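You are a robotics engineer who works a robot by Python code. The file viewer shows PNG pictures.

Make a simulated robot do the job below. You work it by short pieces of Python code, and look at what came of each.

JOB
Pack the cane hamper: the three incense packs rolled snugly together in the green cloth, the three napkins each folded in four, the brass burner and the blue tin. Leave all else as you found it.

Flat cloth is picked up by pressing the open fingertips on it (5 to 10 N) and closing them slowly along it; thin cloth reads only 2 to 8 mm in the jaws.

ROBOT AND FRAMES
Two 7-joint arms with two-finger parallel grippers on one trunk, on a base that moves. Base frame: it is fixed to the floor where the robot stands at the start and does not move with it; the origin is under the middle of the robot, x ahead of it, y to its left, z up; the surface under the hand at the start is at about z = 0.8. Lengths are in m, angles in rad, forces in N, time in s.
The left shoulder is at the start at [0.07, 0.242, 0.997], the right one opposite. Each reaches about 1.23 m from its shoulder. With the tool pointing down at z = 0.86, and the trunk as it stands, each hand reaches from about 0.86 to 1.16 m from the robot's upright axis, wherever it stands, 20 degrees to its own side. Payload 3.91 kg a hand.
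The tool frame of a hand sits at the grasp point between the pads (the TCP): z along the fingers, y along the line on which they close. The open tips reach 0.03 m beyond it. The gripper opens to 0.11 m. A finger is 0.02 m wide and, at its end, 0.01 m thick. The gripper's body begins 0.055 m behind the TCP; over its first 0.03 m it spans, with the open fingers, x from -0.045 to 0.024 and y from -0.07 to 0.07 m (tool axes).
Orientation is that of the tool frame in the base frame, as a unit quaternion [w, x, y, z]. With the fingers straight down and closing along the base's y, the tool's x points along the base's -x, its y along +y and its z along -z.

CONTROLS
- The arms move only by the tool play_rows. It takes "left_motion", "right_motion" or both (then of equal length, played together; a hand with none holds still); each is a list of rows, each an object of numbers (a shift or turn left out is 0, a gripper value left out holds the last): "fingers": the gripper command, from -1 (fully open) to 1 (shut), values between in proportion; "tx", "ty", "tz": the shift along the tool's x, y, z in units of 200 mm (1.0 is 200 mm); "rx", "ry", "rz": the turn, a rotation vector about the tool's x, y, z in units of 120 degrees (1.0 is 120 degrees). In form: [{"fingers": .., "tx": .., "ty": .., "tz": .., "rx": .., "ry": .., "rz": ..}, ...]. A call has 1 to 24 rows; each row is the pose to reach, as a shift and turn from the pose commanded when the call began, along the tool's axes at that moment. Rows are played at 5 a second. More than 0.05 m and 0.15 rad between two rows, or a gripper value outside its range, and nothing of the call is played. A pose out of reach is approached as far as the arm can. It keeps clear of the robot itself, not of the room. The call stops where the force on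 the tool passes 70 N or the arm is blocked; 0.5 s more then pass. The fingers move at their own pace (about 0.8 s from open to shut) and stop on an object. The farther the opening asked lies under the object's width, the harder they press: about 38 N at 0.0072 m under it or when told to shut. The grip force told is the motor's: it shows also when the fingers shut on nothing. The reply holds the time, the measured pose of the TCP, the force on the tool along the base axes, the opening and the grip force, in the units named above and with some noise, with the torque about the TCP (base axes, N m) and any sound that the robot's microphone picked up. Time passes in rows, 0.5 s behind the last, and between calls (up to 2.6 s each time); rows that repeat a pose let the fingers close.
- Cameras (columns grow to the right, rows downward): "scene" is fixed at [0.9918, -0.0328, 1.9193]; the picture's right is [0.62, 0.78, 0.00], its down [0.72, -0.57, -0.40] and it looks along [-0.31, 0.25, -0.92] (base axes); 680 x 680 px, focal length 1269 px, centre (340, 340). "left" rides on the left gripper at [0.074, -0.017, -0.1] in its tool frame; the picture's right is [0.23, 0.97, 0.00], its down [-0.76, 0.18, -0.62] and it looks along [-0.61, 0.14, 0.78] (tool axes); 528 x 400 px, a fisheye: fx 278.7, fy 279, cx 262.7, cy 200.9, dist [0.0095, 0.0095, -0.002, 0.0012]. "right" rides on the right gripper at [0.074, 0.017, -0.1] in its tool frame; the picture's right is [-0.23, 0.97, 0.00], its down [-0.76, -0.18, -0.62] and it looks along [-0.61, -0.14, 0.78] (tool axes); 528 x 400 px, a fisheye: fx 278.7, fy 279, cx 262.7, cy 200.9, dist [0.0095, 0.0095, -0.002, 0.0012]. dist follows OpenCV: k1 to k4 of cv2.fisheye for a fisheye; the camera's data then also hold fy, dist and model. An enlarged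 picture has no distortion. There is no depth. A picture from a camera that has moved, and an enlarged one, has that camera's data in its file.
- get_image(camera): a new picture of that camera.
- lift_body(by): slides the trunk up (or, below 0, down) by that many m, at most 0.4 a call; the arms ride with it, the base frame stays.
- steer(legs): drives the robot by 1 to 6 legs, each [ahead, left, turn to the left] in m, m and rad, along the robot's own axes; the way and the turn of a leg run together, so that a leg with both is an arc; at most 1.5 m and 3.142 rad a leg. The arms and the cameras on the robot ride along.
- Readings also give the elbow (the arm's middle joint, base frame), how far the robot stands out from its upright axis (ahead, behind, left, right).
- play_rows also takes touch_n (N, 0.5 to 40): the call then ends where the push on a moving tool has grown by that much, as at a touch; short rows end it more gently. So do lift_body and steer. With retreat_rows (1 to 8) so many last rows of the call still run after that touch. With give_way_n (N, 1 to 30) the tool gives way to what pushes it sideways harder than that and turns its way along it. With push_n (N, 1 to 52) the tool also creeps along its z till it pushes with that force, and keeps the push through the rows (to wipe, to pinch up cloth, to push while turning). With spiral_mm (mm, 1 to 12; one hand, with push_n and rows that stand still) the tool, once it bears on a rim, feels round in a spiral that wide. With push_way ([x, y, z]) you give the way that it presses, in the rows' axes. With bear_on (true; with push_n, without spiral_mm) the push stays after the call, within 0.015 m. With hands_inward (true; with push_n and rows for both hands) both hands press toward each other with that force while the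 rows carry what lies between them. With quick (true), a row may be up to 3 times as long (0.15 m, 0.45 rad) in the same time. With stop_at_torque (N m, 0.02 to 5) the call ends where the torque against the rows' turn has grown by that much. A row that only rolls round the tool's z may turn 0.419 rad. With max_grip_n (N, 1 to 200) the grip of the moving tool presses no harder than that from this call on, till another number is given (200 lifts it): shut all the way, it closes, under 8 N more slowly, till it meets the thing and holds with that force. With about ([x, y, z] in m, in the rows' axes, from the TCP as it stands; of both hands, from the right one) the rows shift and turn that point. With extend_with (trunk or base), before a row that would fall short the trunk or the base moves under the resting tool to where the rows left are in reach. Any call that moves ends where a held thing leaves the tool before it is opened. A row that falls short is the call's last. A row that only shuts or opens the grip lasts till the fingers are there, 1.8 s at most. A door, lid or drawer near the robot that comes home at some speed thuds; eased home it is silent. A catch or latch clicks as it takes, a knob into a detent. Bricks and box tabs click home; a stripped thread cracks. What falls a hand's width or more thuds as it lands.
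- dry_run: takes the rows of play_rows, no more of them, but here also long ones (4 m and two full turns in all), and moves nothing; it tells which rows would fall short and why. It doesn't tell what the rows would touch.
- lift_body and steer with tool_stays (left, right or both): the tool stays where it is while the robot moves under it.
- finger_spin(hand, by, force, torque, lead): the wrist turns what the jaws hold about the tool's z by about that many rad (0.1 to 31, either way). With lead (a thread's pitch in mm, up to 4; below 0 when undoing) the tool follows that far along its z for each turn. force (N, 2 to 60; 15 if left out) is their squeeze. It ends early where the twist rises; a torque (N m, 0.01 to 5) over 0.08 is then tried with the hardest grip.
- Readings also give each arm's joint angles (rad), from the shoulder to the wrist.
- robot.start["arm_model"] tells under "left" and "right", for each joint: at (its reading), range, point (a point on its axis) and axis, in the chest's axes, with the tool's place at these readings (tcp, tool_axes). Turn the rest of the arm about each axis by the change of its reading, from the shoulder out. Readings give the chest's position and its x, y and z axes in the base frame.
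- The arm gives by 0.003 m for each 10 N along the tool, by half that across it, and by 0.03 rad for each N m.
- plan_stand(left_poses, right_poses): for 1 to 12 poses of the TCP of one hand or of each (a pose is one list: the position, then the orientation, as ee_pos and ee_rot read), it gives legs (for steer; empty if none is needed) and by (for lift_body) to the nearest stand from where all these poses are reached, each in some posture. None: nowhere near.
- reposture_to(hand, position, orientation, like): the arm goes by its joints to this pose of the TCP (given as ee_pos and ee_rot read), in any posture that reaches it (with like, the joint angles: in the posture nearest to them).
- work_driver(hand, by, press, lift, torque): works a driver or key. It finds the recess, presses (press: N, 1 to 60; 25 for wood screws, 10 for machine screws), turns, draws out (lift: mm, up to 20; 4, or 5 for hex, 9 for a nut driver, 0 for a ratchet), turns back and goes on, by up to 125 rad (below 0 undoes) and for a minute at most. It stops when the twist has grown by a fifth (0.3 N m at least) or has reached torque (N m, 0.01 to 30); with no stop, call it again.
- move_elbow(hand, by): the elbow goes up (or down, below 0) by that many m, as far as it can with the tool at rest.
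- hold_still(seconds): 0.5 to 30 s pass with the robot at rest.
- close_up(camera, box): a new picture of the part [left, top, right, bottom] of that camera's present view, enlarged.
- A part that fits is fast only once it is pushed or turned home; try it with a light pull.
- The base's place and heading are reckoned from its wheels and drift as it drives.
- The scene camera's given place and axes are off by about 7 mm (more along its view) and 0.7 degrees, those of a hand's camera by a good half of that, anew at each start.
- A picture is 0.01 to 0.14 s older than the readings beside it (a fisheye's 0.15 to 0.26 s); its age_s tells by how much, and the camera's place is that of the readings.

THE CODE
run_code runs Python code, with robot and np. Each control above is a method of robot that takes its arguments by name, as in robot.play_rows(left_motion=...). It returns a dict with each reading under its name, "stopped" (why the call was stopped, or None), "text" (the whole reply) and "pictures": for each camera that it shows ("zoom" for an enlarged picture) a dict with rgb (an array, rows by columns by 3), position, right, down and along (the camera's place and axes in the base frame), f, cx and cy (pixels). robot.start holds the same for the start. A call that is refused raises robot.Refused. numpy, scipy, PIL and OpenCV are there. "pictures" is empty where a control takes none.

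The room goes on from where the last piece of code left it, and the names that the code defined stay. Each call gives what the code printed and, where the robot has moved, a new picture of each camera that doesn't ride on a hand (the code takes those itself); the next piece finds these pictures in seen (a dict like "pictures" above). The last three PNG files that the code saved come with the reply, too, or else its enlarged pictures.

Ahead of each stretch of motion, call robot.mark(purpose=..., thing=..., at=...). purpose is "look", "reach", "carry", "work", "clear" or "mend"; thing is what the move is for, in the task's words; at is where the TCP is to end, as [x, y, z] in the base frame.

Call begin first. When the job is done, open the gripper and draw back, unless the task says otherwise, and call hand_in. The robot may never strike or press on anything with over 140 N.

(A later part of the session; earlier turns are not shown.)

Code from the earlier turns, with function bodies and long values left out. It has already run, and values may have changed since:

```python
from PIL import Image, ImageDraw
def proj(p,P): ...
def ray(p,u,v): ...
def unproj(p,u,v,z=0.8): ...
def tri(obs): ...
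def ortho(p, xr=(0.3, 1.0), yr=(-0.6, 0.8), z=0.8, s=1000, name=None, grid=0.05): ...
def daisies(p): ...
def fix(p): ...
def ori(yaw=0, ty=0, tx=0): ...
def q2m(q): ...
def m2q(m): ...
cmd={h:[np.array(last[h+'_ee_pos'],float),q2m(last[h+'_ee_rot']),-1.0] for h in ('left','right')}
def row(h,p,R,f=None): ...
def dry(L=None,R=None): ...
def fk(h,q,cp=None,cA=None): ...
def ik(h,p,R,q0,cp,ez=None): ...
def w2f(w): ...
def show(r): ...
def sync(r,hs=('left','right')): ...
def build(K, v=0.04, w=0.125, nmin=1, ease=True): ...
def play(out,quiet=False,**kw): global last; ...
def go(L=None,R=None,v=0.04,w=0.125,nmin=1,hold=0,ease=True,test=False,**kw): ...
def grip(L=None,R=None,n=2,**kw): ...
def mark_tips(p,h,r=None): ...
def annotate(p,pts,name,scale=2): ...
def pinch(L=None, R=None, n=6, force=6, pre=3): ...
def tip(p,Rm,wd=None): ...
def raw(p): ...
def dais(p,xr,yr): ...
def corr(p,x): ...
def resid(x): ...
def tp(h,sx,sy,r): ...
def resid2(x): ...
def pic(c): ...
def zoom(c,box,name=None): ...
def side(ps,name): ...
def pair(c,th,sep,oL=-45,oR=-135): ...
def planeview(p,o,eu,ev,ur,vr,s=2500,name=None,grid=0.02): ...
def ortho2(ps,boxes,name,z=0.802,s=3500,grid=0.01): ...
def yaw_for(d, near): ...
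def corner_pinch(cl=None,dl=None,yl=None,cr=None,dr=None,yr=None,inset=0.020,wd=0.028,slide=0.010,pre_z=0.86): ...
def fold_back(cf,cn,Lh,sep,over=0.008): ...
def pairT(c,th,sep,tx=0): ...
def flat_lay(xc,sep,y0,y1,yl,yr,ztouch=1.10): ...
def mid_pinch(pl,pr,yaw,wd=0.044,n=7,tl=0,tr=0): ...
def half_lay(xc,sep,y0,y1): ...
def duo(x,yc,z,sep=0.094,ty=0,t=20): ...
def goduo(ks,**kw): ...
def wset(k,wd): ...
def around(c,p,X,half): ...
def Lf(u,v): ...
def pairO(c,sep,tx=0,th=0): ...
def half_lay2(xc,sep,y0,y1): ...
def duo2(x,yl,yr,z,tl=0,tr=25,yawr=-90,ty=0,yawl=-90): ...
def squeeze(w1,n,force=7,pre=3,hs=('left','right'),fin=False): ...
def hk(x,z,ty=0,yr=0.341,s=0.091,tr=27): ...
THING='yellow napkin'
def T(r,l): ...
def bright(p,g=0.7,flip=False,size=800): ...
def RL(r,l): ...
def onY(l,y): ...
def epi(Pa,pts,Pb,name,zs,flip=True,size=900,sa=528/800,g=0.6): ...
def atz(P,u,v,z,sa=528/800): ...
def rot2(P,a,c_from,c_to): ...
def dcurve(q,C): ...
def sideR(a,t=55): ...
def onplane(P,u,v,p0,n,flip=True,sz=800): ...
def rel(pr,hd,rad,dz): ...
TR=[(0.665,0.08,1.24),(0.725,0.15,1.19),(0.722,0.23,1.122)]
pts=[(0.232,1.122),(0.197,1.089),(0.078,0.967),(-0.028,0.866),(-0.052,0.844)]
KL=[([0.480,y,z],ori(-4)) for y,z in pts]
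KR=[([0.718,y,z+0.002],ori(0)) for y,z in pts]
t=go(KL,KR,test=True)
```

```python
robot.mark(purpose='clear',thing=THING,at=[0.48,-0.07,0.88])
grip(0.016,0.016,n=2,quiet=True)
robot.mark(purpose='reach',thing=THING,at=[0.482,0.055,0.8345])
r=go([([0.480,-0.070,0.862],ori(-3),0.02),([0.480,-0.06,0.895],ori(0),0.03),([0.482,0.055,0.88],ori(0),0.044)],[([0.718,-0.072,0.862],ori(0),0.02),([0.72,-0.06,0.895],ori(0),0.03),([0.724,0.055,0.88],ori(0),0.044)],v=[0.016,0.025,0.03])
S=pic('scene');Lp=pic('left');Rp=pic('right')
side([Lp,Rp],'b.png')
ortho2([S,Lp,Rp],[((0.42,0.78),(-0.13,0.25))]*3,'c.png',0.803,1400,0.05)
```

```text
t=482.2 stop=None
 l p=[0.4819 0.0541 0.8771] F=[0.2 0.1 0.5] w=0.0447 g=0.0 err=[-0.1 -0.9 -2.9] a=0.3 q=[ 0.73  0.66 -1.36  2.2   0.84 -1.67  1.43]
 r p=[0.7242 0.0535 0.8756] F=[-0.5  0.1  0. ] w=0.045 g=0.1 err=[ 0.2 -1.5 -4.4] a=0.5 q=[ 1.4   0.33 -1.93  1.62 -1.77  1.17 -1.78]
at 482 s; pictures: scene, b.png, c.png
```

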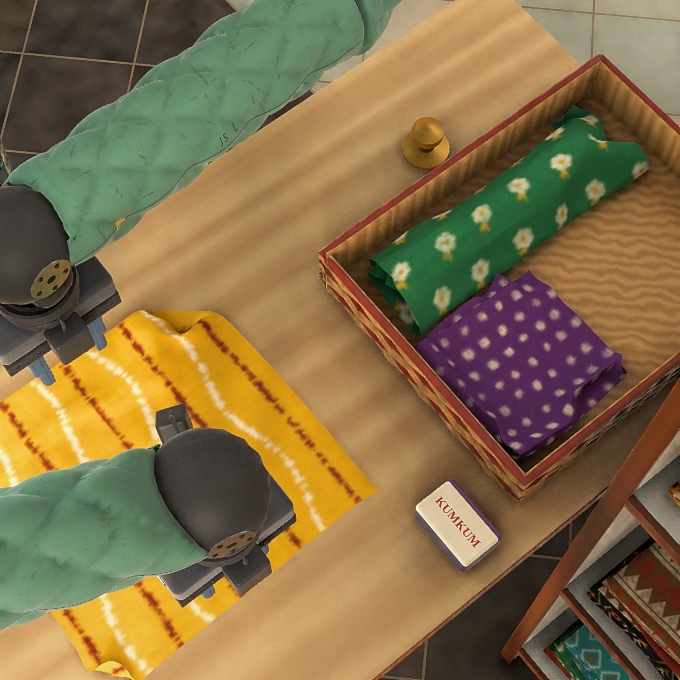

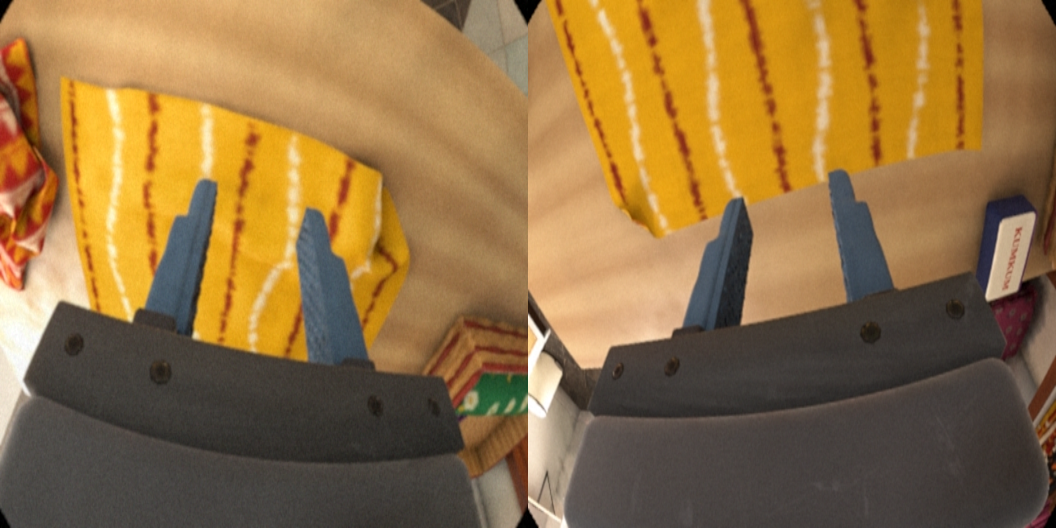

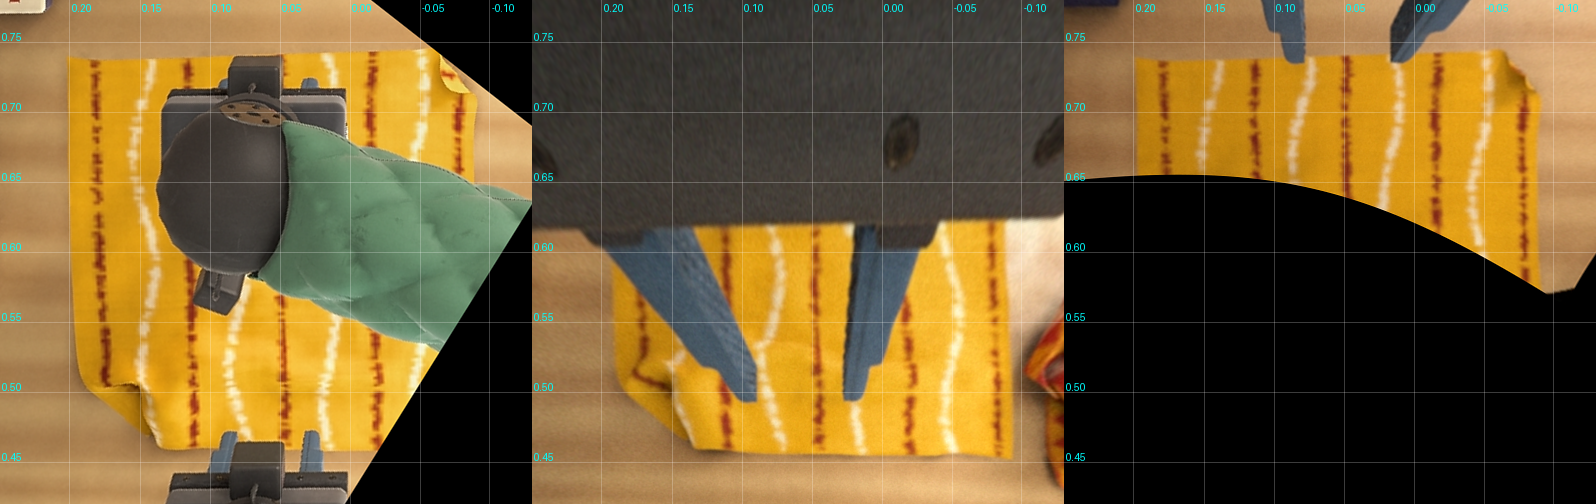

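```python
go([([0.474,0.053,0.86],ori(0),0.044),([0.474,0.053,0.8355],None)],[([0.724,0.057,0.86],ori(0),0.044),([0.724,0.057,0.837],None)],v=0.013,quiet=True)
robot.mark(purpose='work',thing=THING,at=[0.474,0.053,0.832])
r=pinch([0,0,0],[0,0,0],n=7)
def pairN(c,sep,tx=0,th=0):   # left hand near, right hand far
    u=np.array([np.cos(np.radians(th)),np.sin(np.radians(th)),0]);c=np.array(c,float)
    return tip(c-u*sep/2,ori(th,0,tx)),tip(c+u*sep/2,ori(th,0,tx))
if min(r['left_width'],r['right_width'])>0.001 and min(r['left_gripper_force'],r['right_gripper_force'])>20:
    robot.mark(purpose='work',thing=THING,at=[0.47,0.19,1.0])
    r=goduo([pairN([0.599,0.055,0.83],0.253),pairN([0.599,0.065,0.925],0.257),pairN([0.599,0.11,0.98],0.258),pairN([0.599,0.19,0.978],0.258)],v=[0.012,0.025,0.025,0.025])
Lp=pic('left');Rp=pic('right')
side([Lp,Rp],'b.png')
Lb=zoom('left',[180,50,340,210]);Image.fromarray(bright(Lb,0.8)).save('c.png')
```

```text
t=487.2 stop=None
 l p=[0.4743 0.0525 0.8317] F=[-1.   0.3  6.3] w=0.002 g=38.2 err=[ 0.3 -0.5 -3.8] a=0.3 q=[ 0.68  0.65 -1.38  2.15  0.78 -1.61  1.41]
 r p=[0.7242 0.0558 0.8311] F=[0.  0.5 5.8] w=0.002 g=37.6 err=[ 0.2 -1.2 -5.9] a=0.3 q=[ 1.35  0.31 -1.95  1.56 -1.81  1.13 -1.79]
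t=490.5 stop=None
 l p=[0.4687 0.1889 1.0066] F=[ 0.5 -0.1  0.2] w=0.002 g=38.2 err=[-1.3 -1.1 -1.4] a=0.4 q=[ 0.84  0.96 -1.24  2.44  1.09 -1.7   1.38]
 r p=[0.7275 0.1903 1.0052] F=[-0.6  0.  -0.1] w=0.002 g=37.8 err=[-0.5  0.3 -2.8] a=0.4 q=[ 1.5   0.14 -1.81  1.55 -1.64  1.32 -1.72]
at 492 s; pictures: scene, b.png, c.png
```

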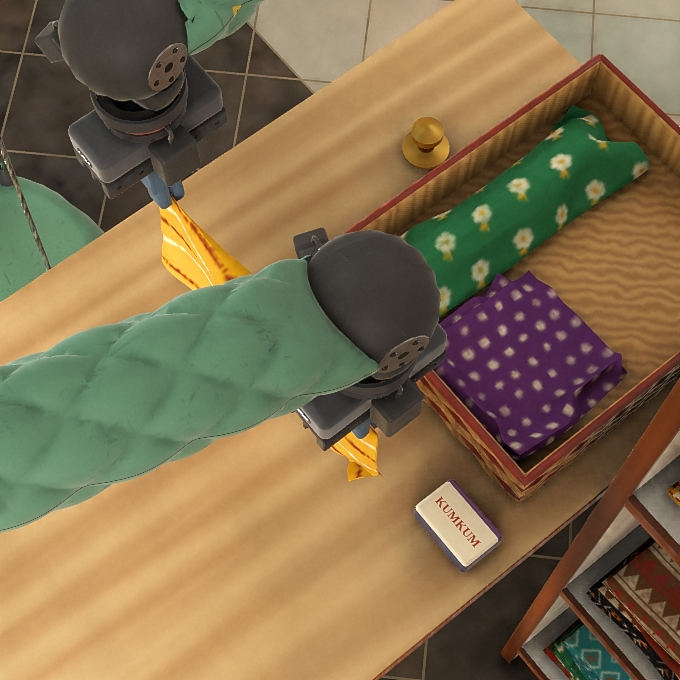

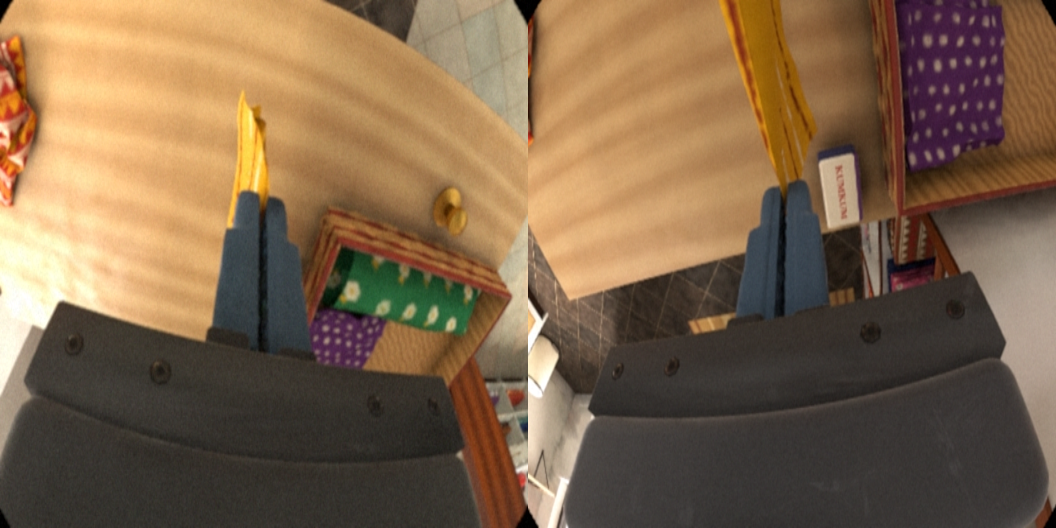

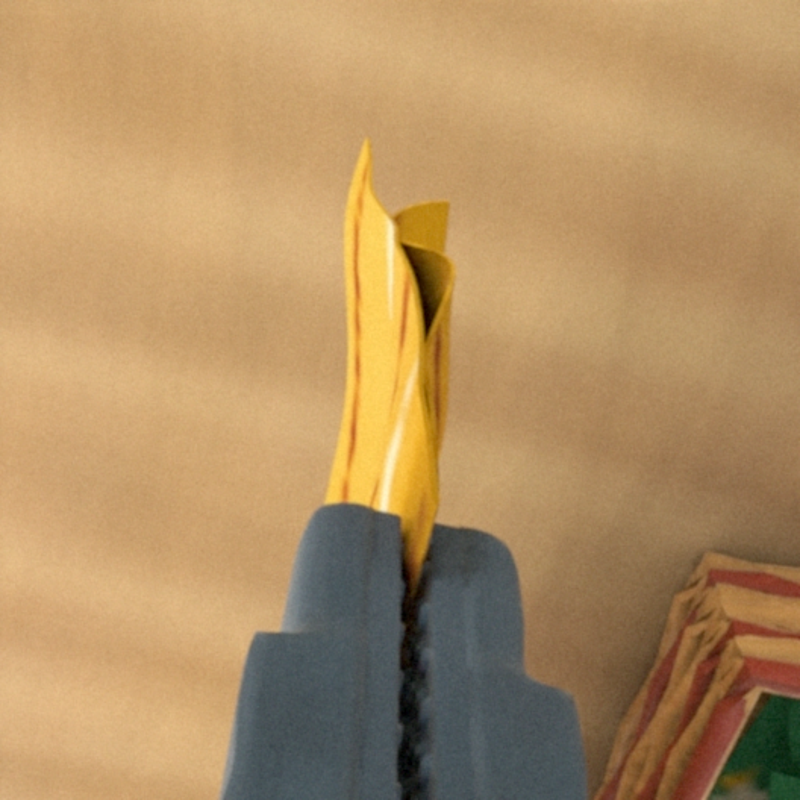

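```python
Sb=zoom('scene',[140,190,260,310]);Image.fromarray(bright(Sb,1)).save('a.png')
Lb=zoom('left',[220,75,290,145]);Image.fromarray(bright(Lb,1)).save('b.png')
Sc=zoom('scene',[310,400,410,500]);Image.fromarray(bright(Sc,1,size=600)).save('c.png')
for q in [(367,140),(450,202),(455,265),(400,243)]:
    pass
```

```text
at 492 s; pictures: a.png, b.png, c.png
```

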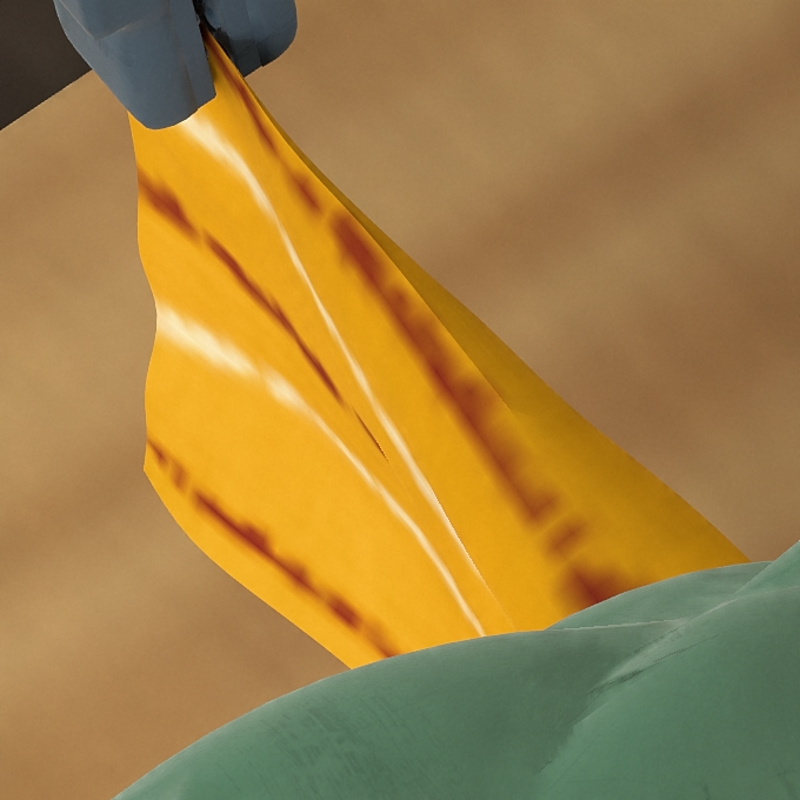

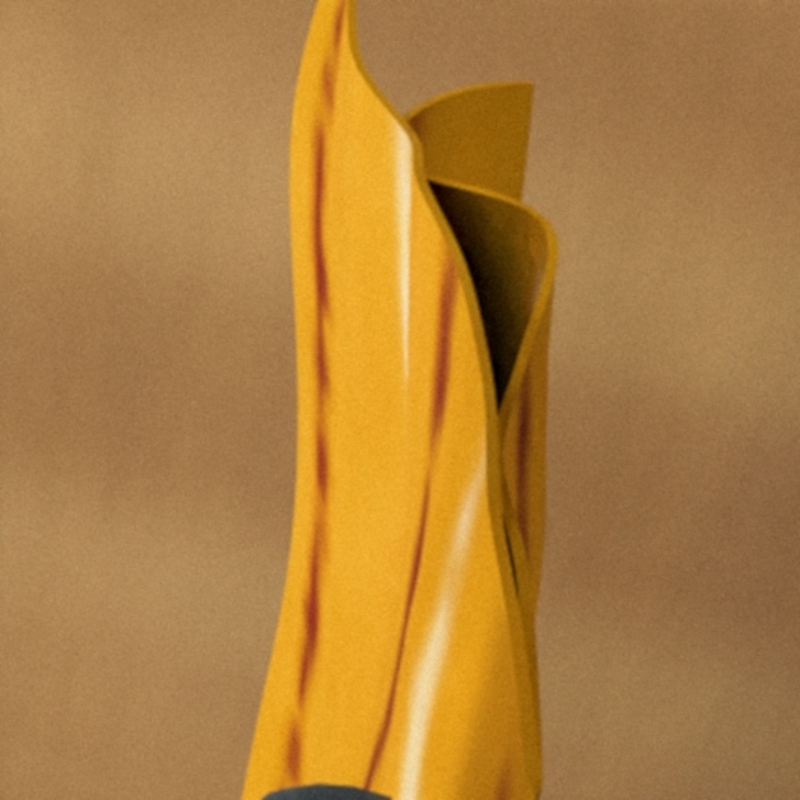

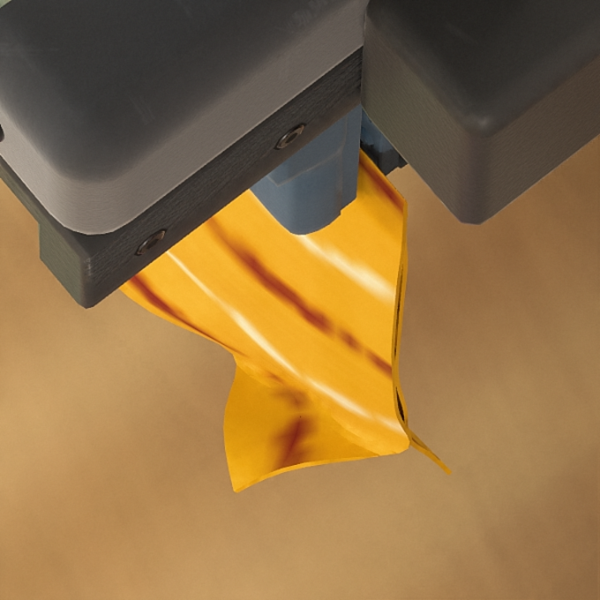

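```python
ks=[pairN([0.599,0.195,0.952],0.259),pairN([0.599,0.125,0.905],0.259,4),pairN([0.599,0.055,0.855],0.259,10),pairN([0.599,0.008,0.825],0.259,15),pairN([0.599,-0.008,0.814],0.259,15)]
robot.mark(purpose='work',thing=THING,at=list(ks[-1][0][0]))
r=goduo(ks,v=[0.015,0.02,0.022,0.02,0.01],quiet=True)
robot.mark(purpose='clear',thing=THING,at=list(ks[-1][0][0]+[0,-0.01,0.05]))
grip(0.016,0.016,n=2,quiet=True)
r=goduo([wset(pairN([0.599,-0.016,0.865],0.259,10),0.03)],v=0.02)
S=pic('scene');Lp=pic('left');Rp=pic('right')
side([Lp,Rp],'b.png')
ortho2([S,Lp,Rp],[((0.42,0.78),(-0.07,0.2))]*3,'c.png',0.803,1700,0.05)
```

```text
t=498.5 stop=None
 l p=[ 0.4694 -0.0206  0.8925] F=[ 0.6  0.2 -0.2] w=0.0305 g=0.2 err=[-0.1  0.6 -2. ] a=0.5 q=[ 0.96  0.45 -1.6   2.13  0.96 -1.79  1.68]
 r p=[ 0.728  -0.0201  0.8927] F=[-0.4  0.5 -0.2] w=0.031 g=0.1 err=[-0.5  1.1 -1.8] a=0.3 q=[ 1.38  0.52 -1.88  1.72 -1.76  1.04 -1.89]
at 499 s; pictures: scene, b.png, c.png
```

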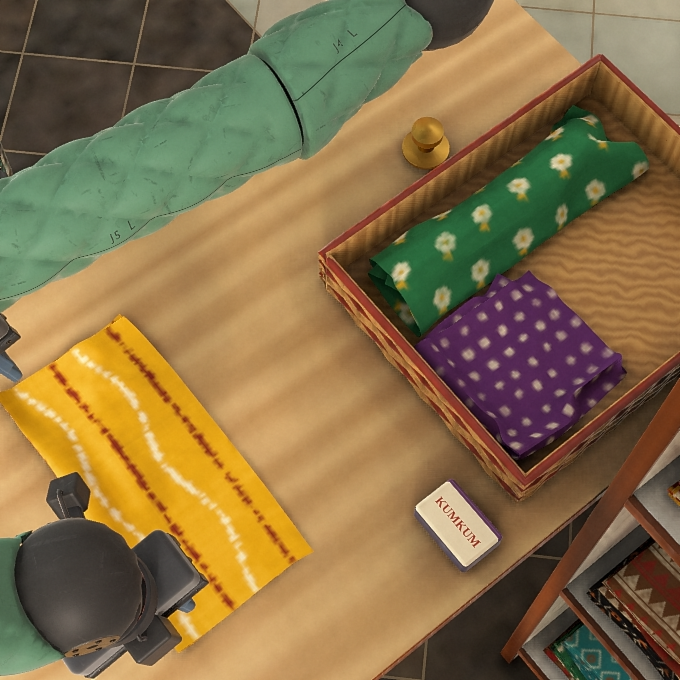

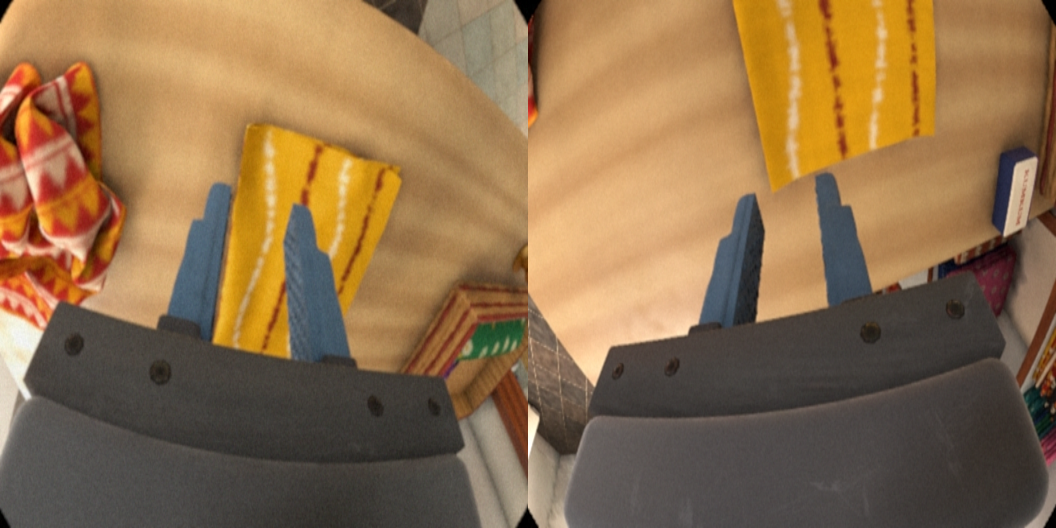

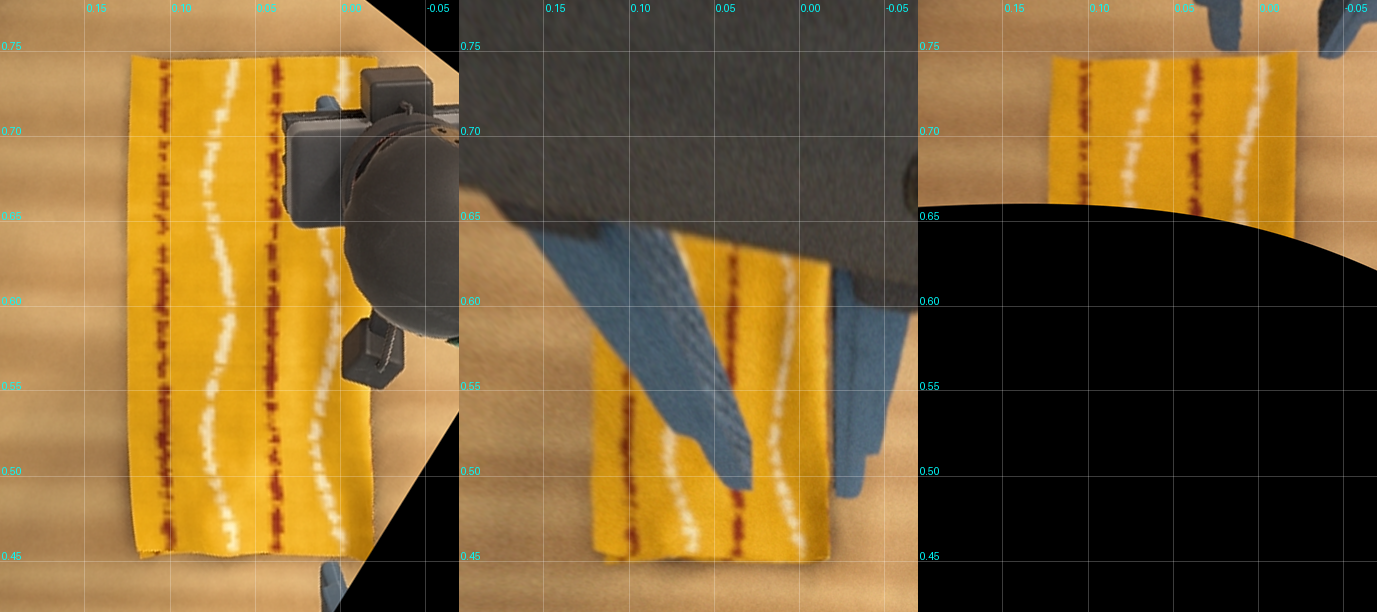

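```python
xc=0.5995
mid=(tip([0.525,0.09,0.88],ori(-45),0.06),tip([0.675,-0.015,0.88],ori(-45,0,20),0.06))
ks=[mid,wset(duo2(xc,0.103,0.003,0.84,0,27,-90),0.074),(tip([xc,0.103,0.8065],ori(-90)),tip([xc,0.001,0.811],ori(-90,0,27)))]
robot.mark(purpose='reach',thing=THING,at=[xc,0.103,0.8345])
t=goduo(ks,test=True)
if 'every row' in t['text']:
    r=goduo(ks,v=[0.03,0.03,0.012],quiet=True)
    robot.mark(purpose='work',thing=THING,at=[xc,0.103,0.832])
    r=squeeze(0.0065,10)
    S=pic('scene');Lp=pic('left');Rp=pic('right')
    side([Lp,Rp],'b.png')
    Z1=zoom('left',[160,110,360,280]);Image.fromarray(bright(Z1,0.9)).save('a.png')
```

```text
15 rows: every row is in reach
t=508.5 stop=None
 l p=[0.5999 0.1036 0.8323] F=[0.5 0.8 6.1] w=0.0063 g=0.0 err=[ 0.4  0.6 -4.2] a=0.5 q=[ 1.15  0.69 -1.78  1.96  1.06 -1.28 -0.19]
 r p=[ 0.5999 -0.0087  0.8324] F=[ 0.9 -1.2  7.9] w=0.006 g=2.9 err=[ 0.4  3.9 -5.3] a=0.2 q=[ 1.08  0.68 -1.73  1.93 -2.    0.83 -0.27]
at 508 s; pictures: scene, b.png, a.png
```

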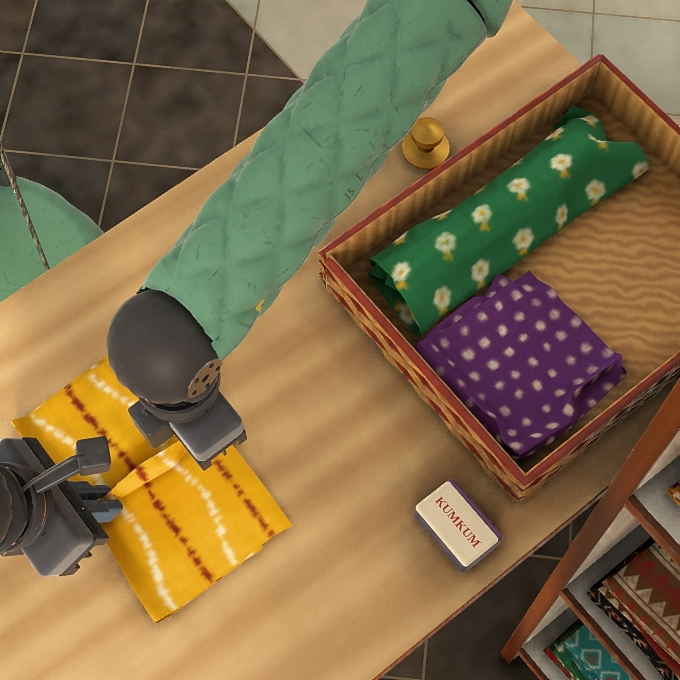

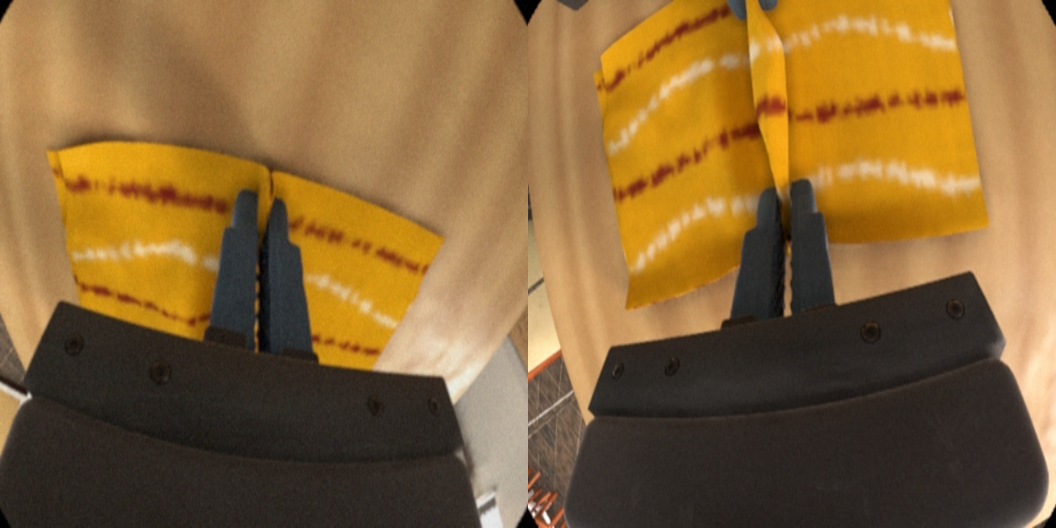

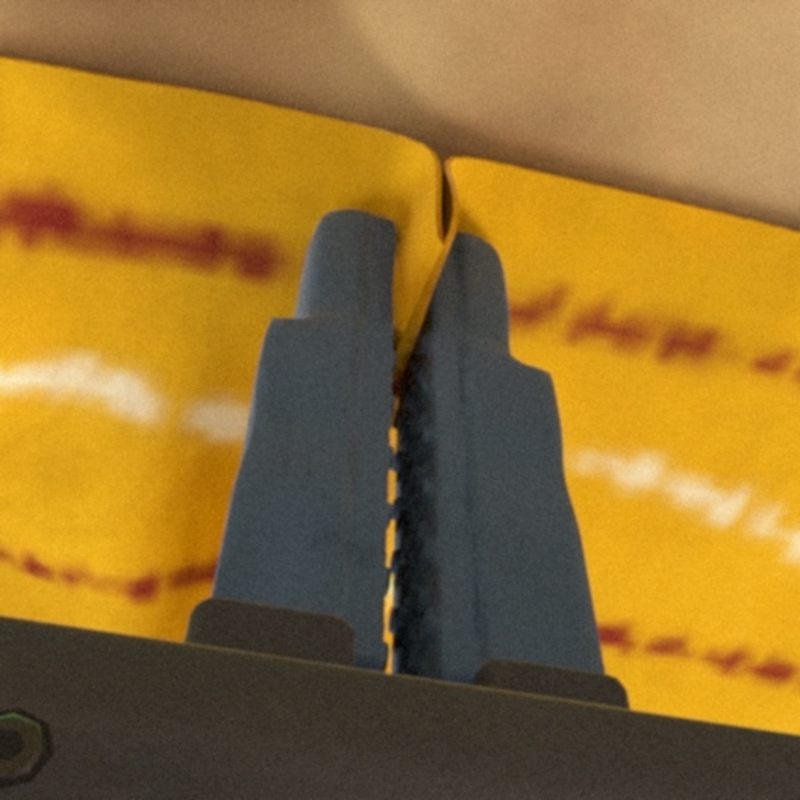

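```python
r=grip(0.003,0.003,n=3)
if min(r['left_gripper_force'],r['right_gripper_force'])>2.5:
    pl=cmd['left'][0]+0.03*cmd['left'][1][:,2];pr=cmd['right'][0]+0.03*cmd['right'][1][:,2];print(pl,pr)
    r=goduo([(tip([xc,0.1035,0.845],ori(-90)),tip([xc,0.0045,0.846],ori(-90,0,27)))],v=0.012)
S=pic('scene');Lp=pic('left');Rp=pic('right')
side([Lp,Rp],'b.png')
Z1=zoom('left',[130,60,400,300]);Image.fromarray(bright(Z1,0.9)).save('a.png')
```

```text
t=509.4 stop=None
 l p=[0.5992 0.1037 0.8323] F=[0.6 0.7 5.5] w=0.0035 g=5.1 err=[-0.7  0.1  0. ] a=0.0 q=[ 1.15  0.69 -1.78  1.96  1.06 -1.28 -0.18]
 r p=[ 0.6    -0.0087  0.8324] F=[-1.1  0.2  8.1] w=0.004 g=6.7 err=[0.1 0.  0. ] a=0.4 q=[ 1.09  0.67 -1.73  1.92 -1.99  0.84 -0.27]
[0.6    0.1038 0.8023] [0.6    0.0048 0.8056]
t=510.9 stop=None
 l p=[0.5986 0.1038 0.872 ] F=[ 0.2  0.1 -0.3] w=0.0035 g=4.9 err=[-0.9  0.3 -3. ] a=0.2 q=[ 1.18  0.71 -1.75  2.01  1.1  -1.32 -0.18]
 r p=[ 0.5993 -0.0091  0.8697] F=[0.  0.4 0. ] w=0.004 g=6.8 err=[-0.2  0.  -3. ] a=0.4 q=[ 1.12  0.69 -1.71  1.98 -1.96  0.88 -0.25]
at 511 s; pictures: scene, b.png, a.png
```

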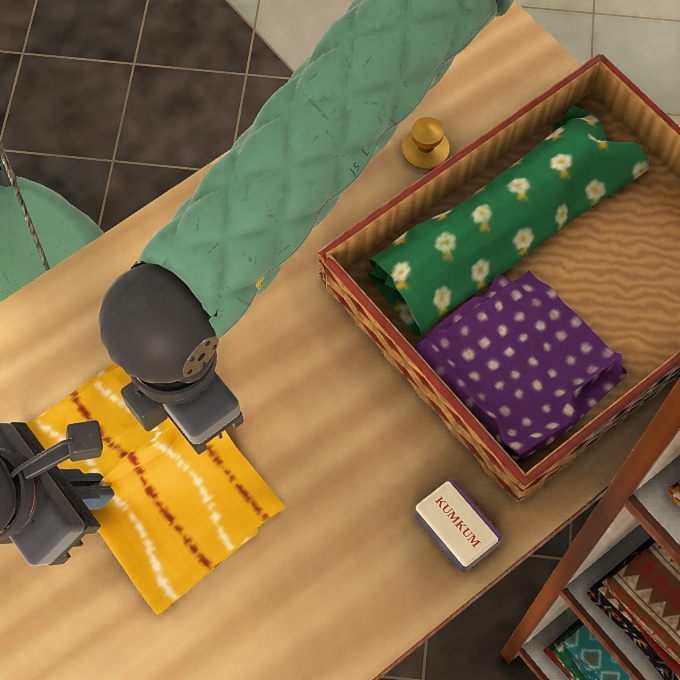

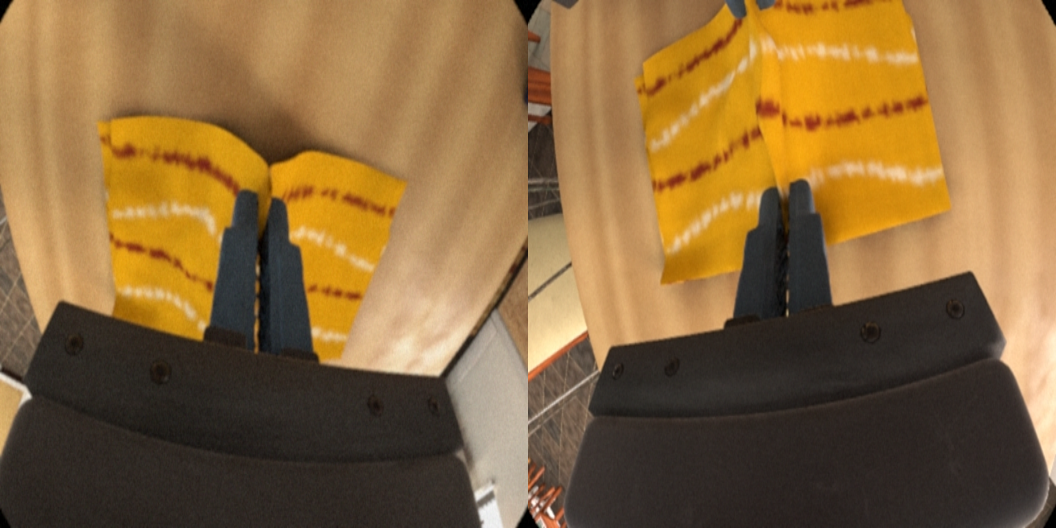

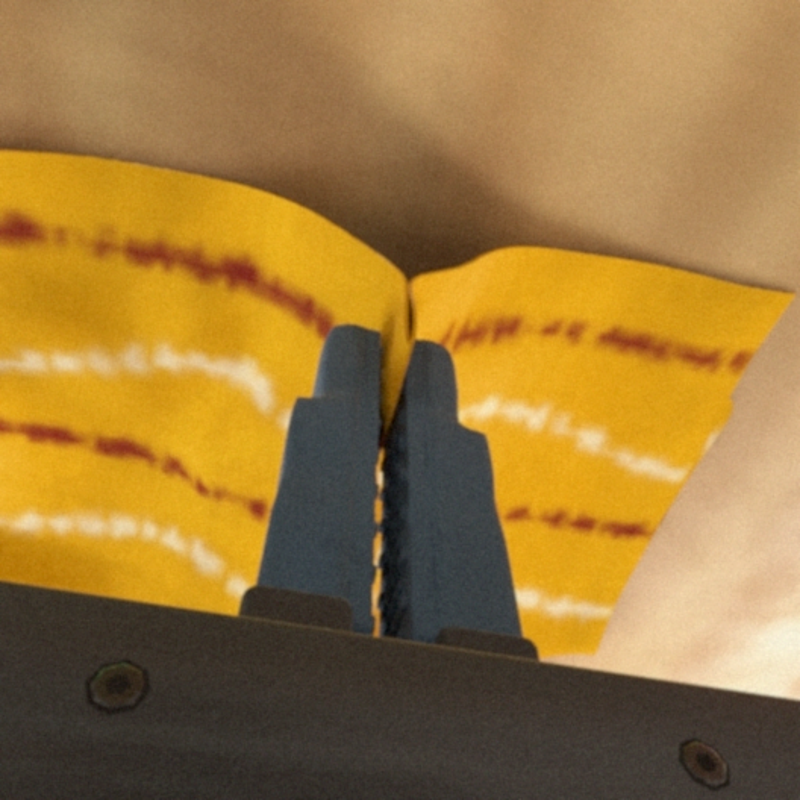

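```python
def hk(x,z,ty=0,yr=0.337,s=0.099,tr=27): return duo2(x,yr+s,yr,z,0,tr,-90,ty)
robot.mark(purpose='carry',thing=THING,at=[0.775,0.436,0.866])
r=goduo([hk(0.598,0.93,0,0.006),hk(0.59,0.99,-2,0.04),hk(0.565,1.0,-3,0.235),hk(0.548,0.992,-3)],v=[0.02,0.025,0.035,0.028])
S=pic('scene');Lp=pic('left');Rp=pic('right')
side([Lp,Rp],'b.png')
Z1=zoom('left',[160,60,360,260]);Image.fromarray(bright(Z1,0.9)).save('a.png')
```

```text
t=515.0 stop=None
 l p=[0.5462 0.4369 1.0196] F=[ 0.3 -0.2  0. ] w=0.0035 g=5.2 err=[-0.2  0.9 -2.4] a=0.4 q=[ 1.32  1.42 -1.66  2.24  1.28 -1.3  -0.7 ]
 r p=[0.5463 0.3238 1.0157] F=[-0.3  0.6  0. ] w=0.004 g=7.2 err=[-0.1  0.4 -3. ] a=0.7 q=[ 1.25  0.11 -1.63  1.85 -2.05  1.12  0.22]
at 515 s; pictures: scene, b.png, a.png
```

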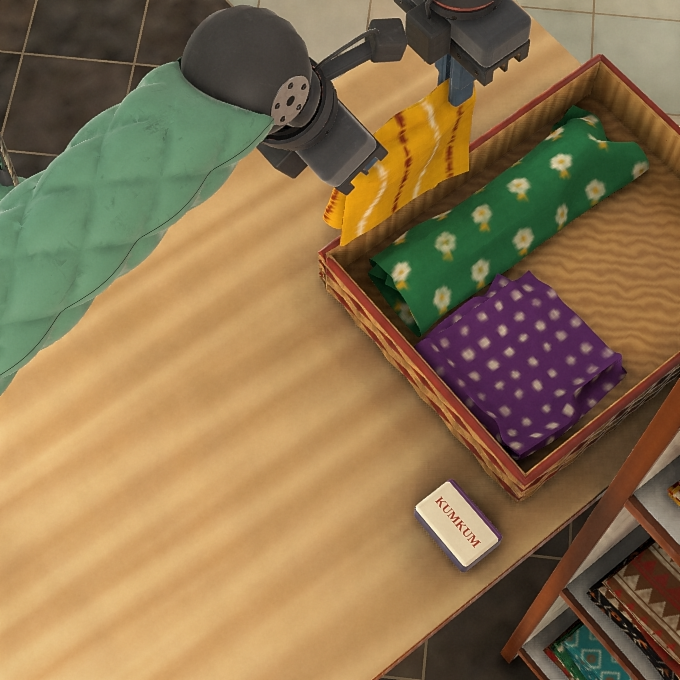

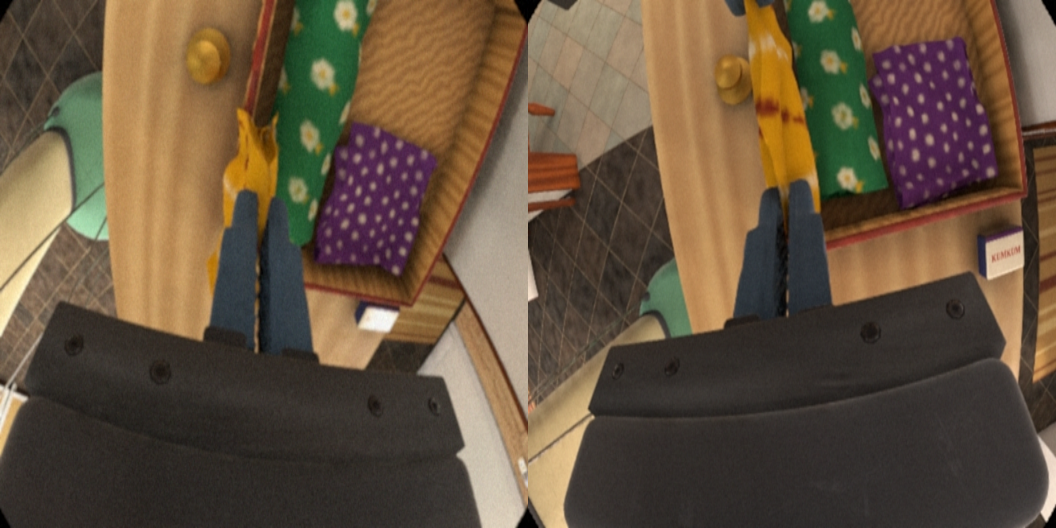

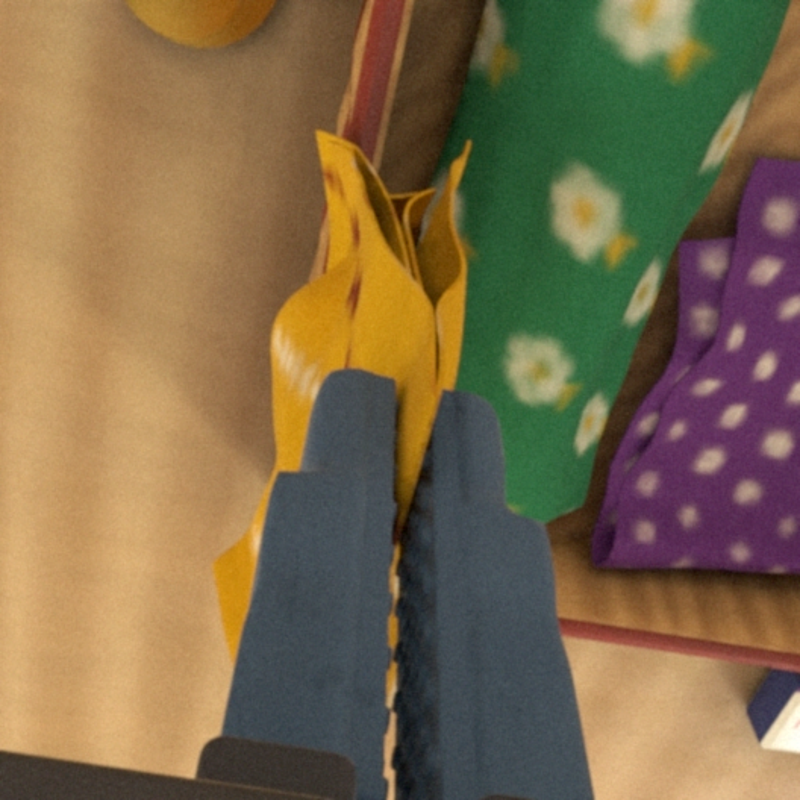

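```python
ksB=[hk(0.566,0.966,-3),hk(0.625,0.952,-2),hk(0.683,0.927,0),hk(0.733,0.882,2),hk(0.764,0.848,3),hk(0.774,0.837,3)]
r=goduo(ksB,v=[0.018,0.02,0.02,0.02,0.016,0.01])
S=pic('scene');Lp=pic('left');Rp=pic('right')
side([Lp,Rp],'b.png')
```

```text
t=519.6 stop=None
 l p=[0.775  0.4372 0.863 ] F=[ 0.4 -0.2  0.1] w=0.0035 g=4.9 err=[-0.6  1.2 -4. ] a=0.3 q=[ 1.24  0.98 -1.7   1.56  1.4  -1.21 -0.95]
 r p=[0.7749 0.3242 0.8596] F=[-0.2  0.4  0. ] w=0.004 g=7.1 err=[-0.7  0.8 -4.1] a=0.3 q=[ 1.13  0.   -1.58  1.14 -1.71  0.98 -0.51]
at 520 s; pictures: scene, b.png
```

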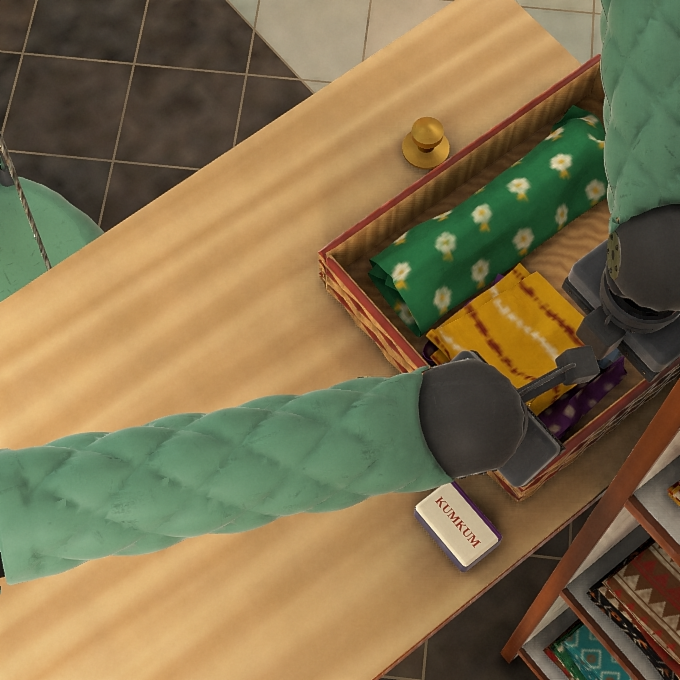

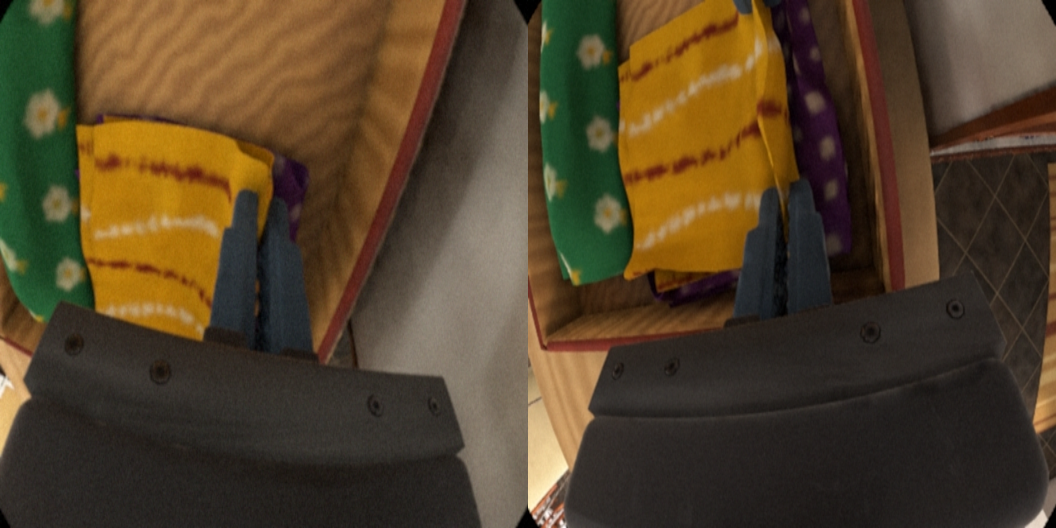

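```python
robot.mark(purpose='clear',thing=THING,at=[0.785,0.436,0.94])
grip(0.018,0.018,n=2,quiet=True)
r=goduo([hk(0.787,0.846,1),hk(0.798,0.862,-2),hk(0.785,0.91,-4)],v=[0.008,0.012,0.02],quiet=True)
Z=zoom('left',[70,50,330,310],'a.png')
THING='red napkin'
robot.mark(purpose='reach',thing=THING,at=[0.53,-0.2,0.8345])
KL=[([0.73,0.41,1.02],ori(-90,0,-15),0.026),([0.66,0.30,1.07],ori(-90,0,-40),0.026),([0.59,0.22,1.08],ori(-90,0,-55),0.026)]
KR=[([0.74,0.26,1.0],ori(-70,0,22),0.03),([0.64,0.03,1.02],ori(-30,0,8),0.034),([0.55,-0.16,0.99],ori(0),0.036)]
t=go(KL,KR,test=True)
if 'every row' in t['text']:
    r=go(KL,KR,v=0.045)
    S=pic('scene');Lp=pic('left');Rp=pic('right')
    side([Lp,Rp],'b.png')
    ortho(Rp,(0.38,0.68),(-0.35,-0.05),0.803,2800,'c.png',0.05)
```

```text
16 rows: every row is in reach
t=526.3 stop=None
 l p=[0.5889 0.2192 1.0778] F=[-1.  -2.1 -1.4] w=0.0245 g=0.0 err=[-1.1 -0.8 -2.2] a=0.3 q=[ 1.13  1.25 -1.46  2.16  2.11 -0.72 -1.1 ]
 r p=[ 0.5502 -0.1609  0.9871] F=[-0.3  0.4  0.3] w=0.0365 g=0.1 err=[ 0.2 -0.9 -2.9] a=0.2 q=[ 1.48  0.86 -1.91  2.25 -1.89  1.29 -1.7 ]
at 526 s; pictures: scene, a.png, b.png, c.png
```

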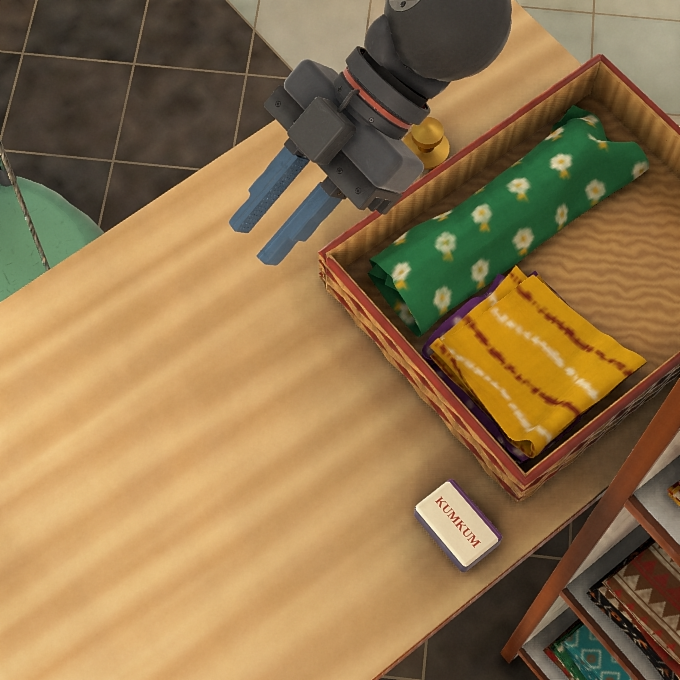

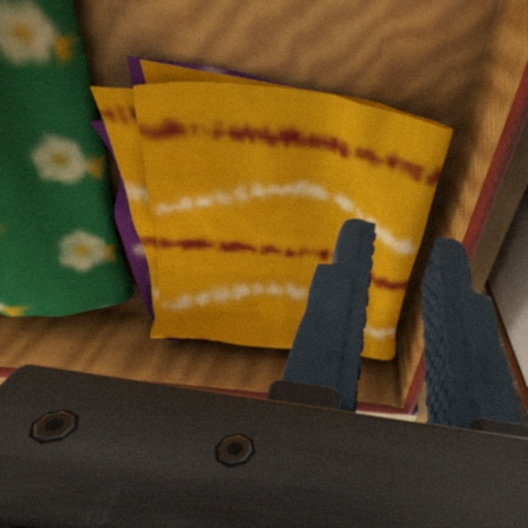

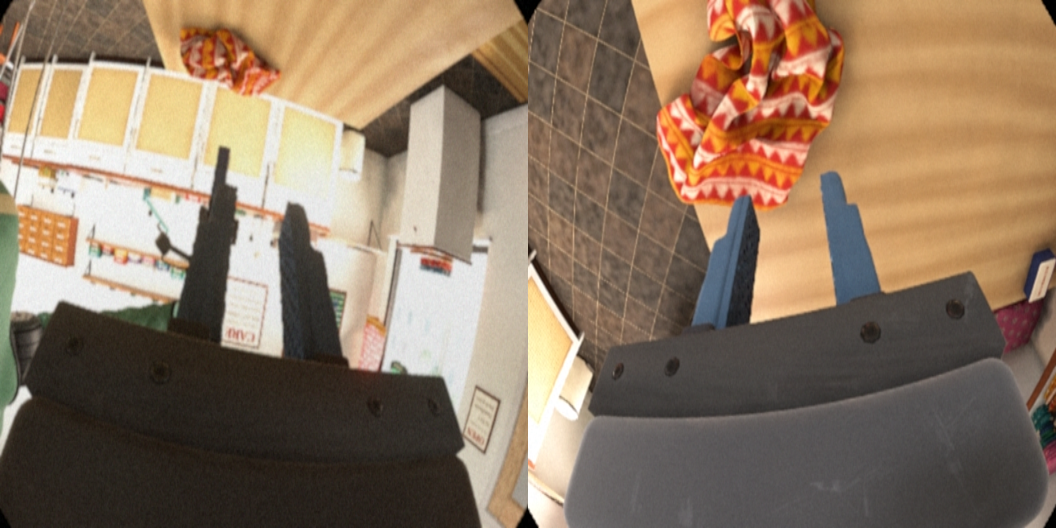

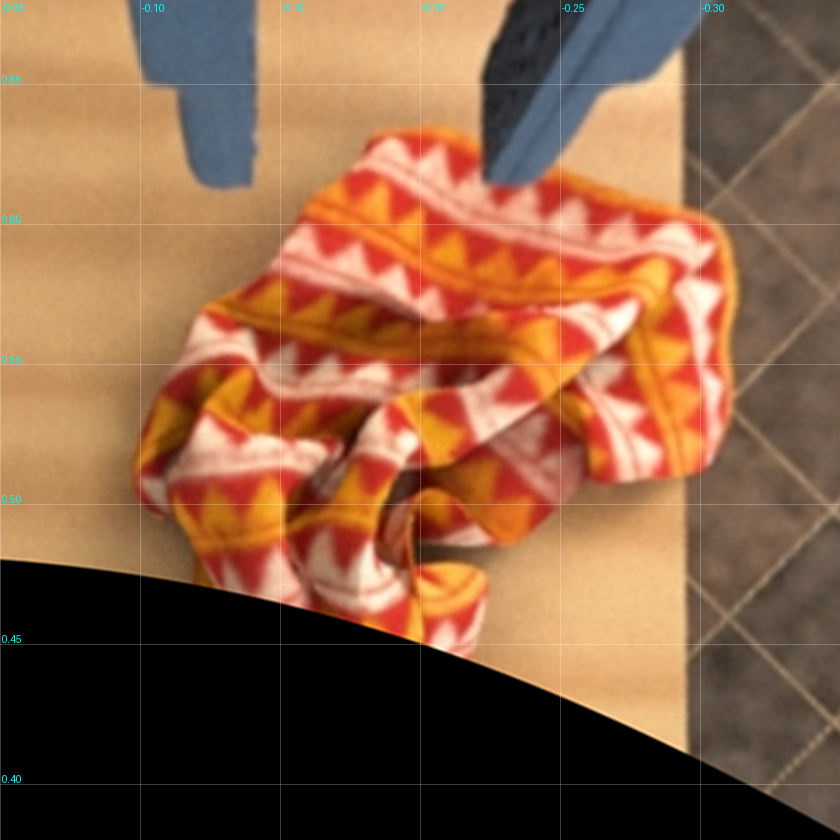

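```python
Z=zoom('right',[110,0,330,220]);Image.fromarray(bright(Z,1,size=1000)).save('a.png')
Z2=zoom('left',[170,5,290,125]);Image.fromarray(bright(Z2,0.8,True,1000)).save('b.png')
```

```text
at 526 s; pictures: a.png, b.png
```

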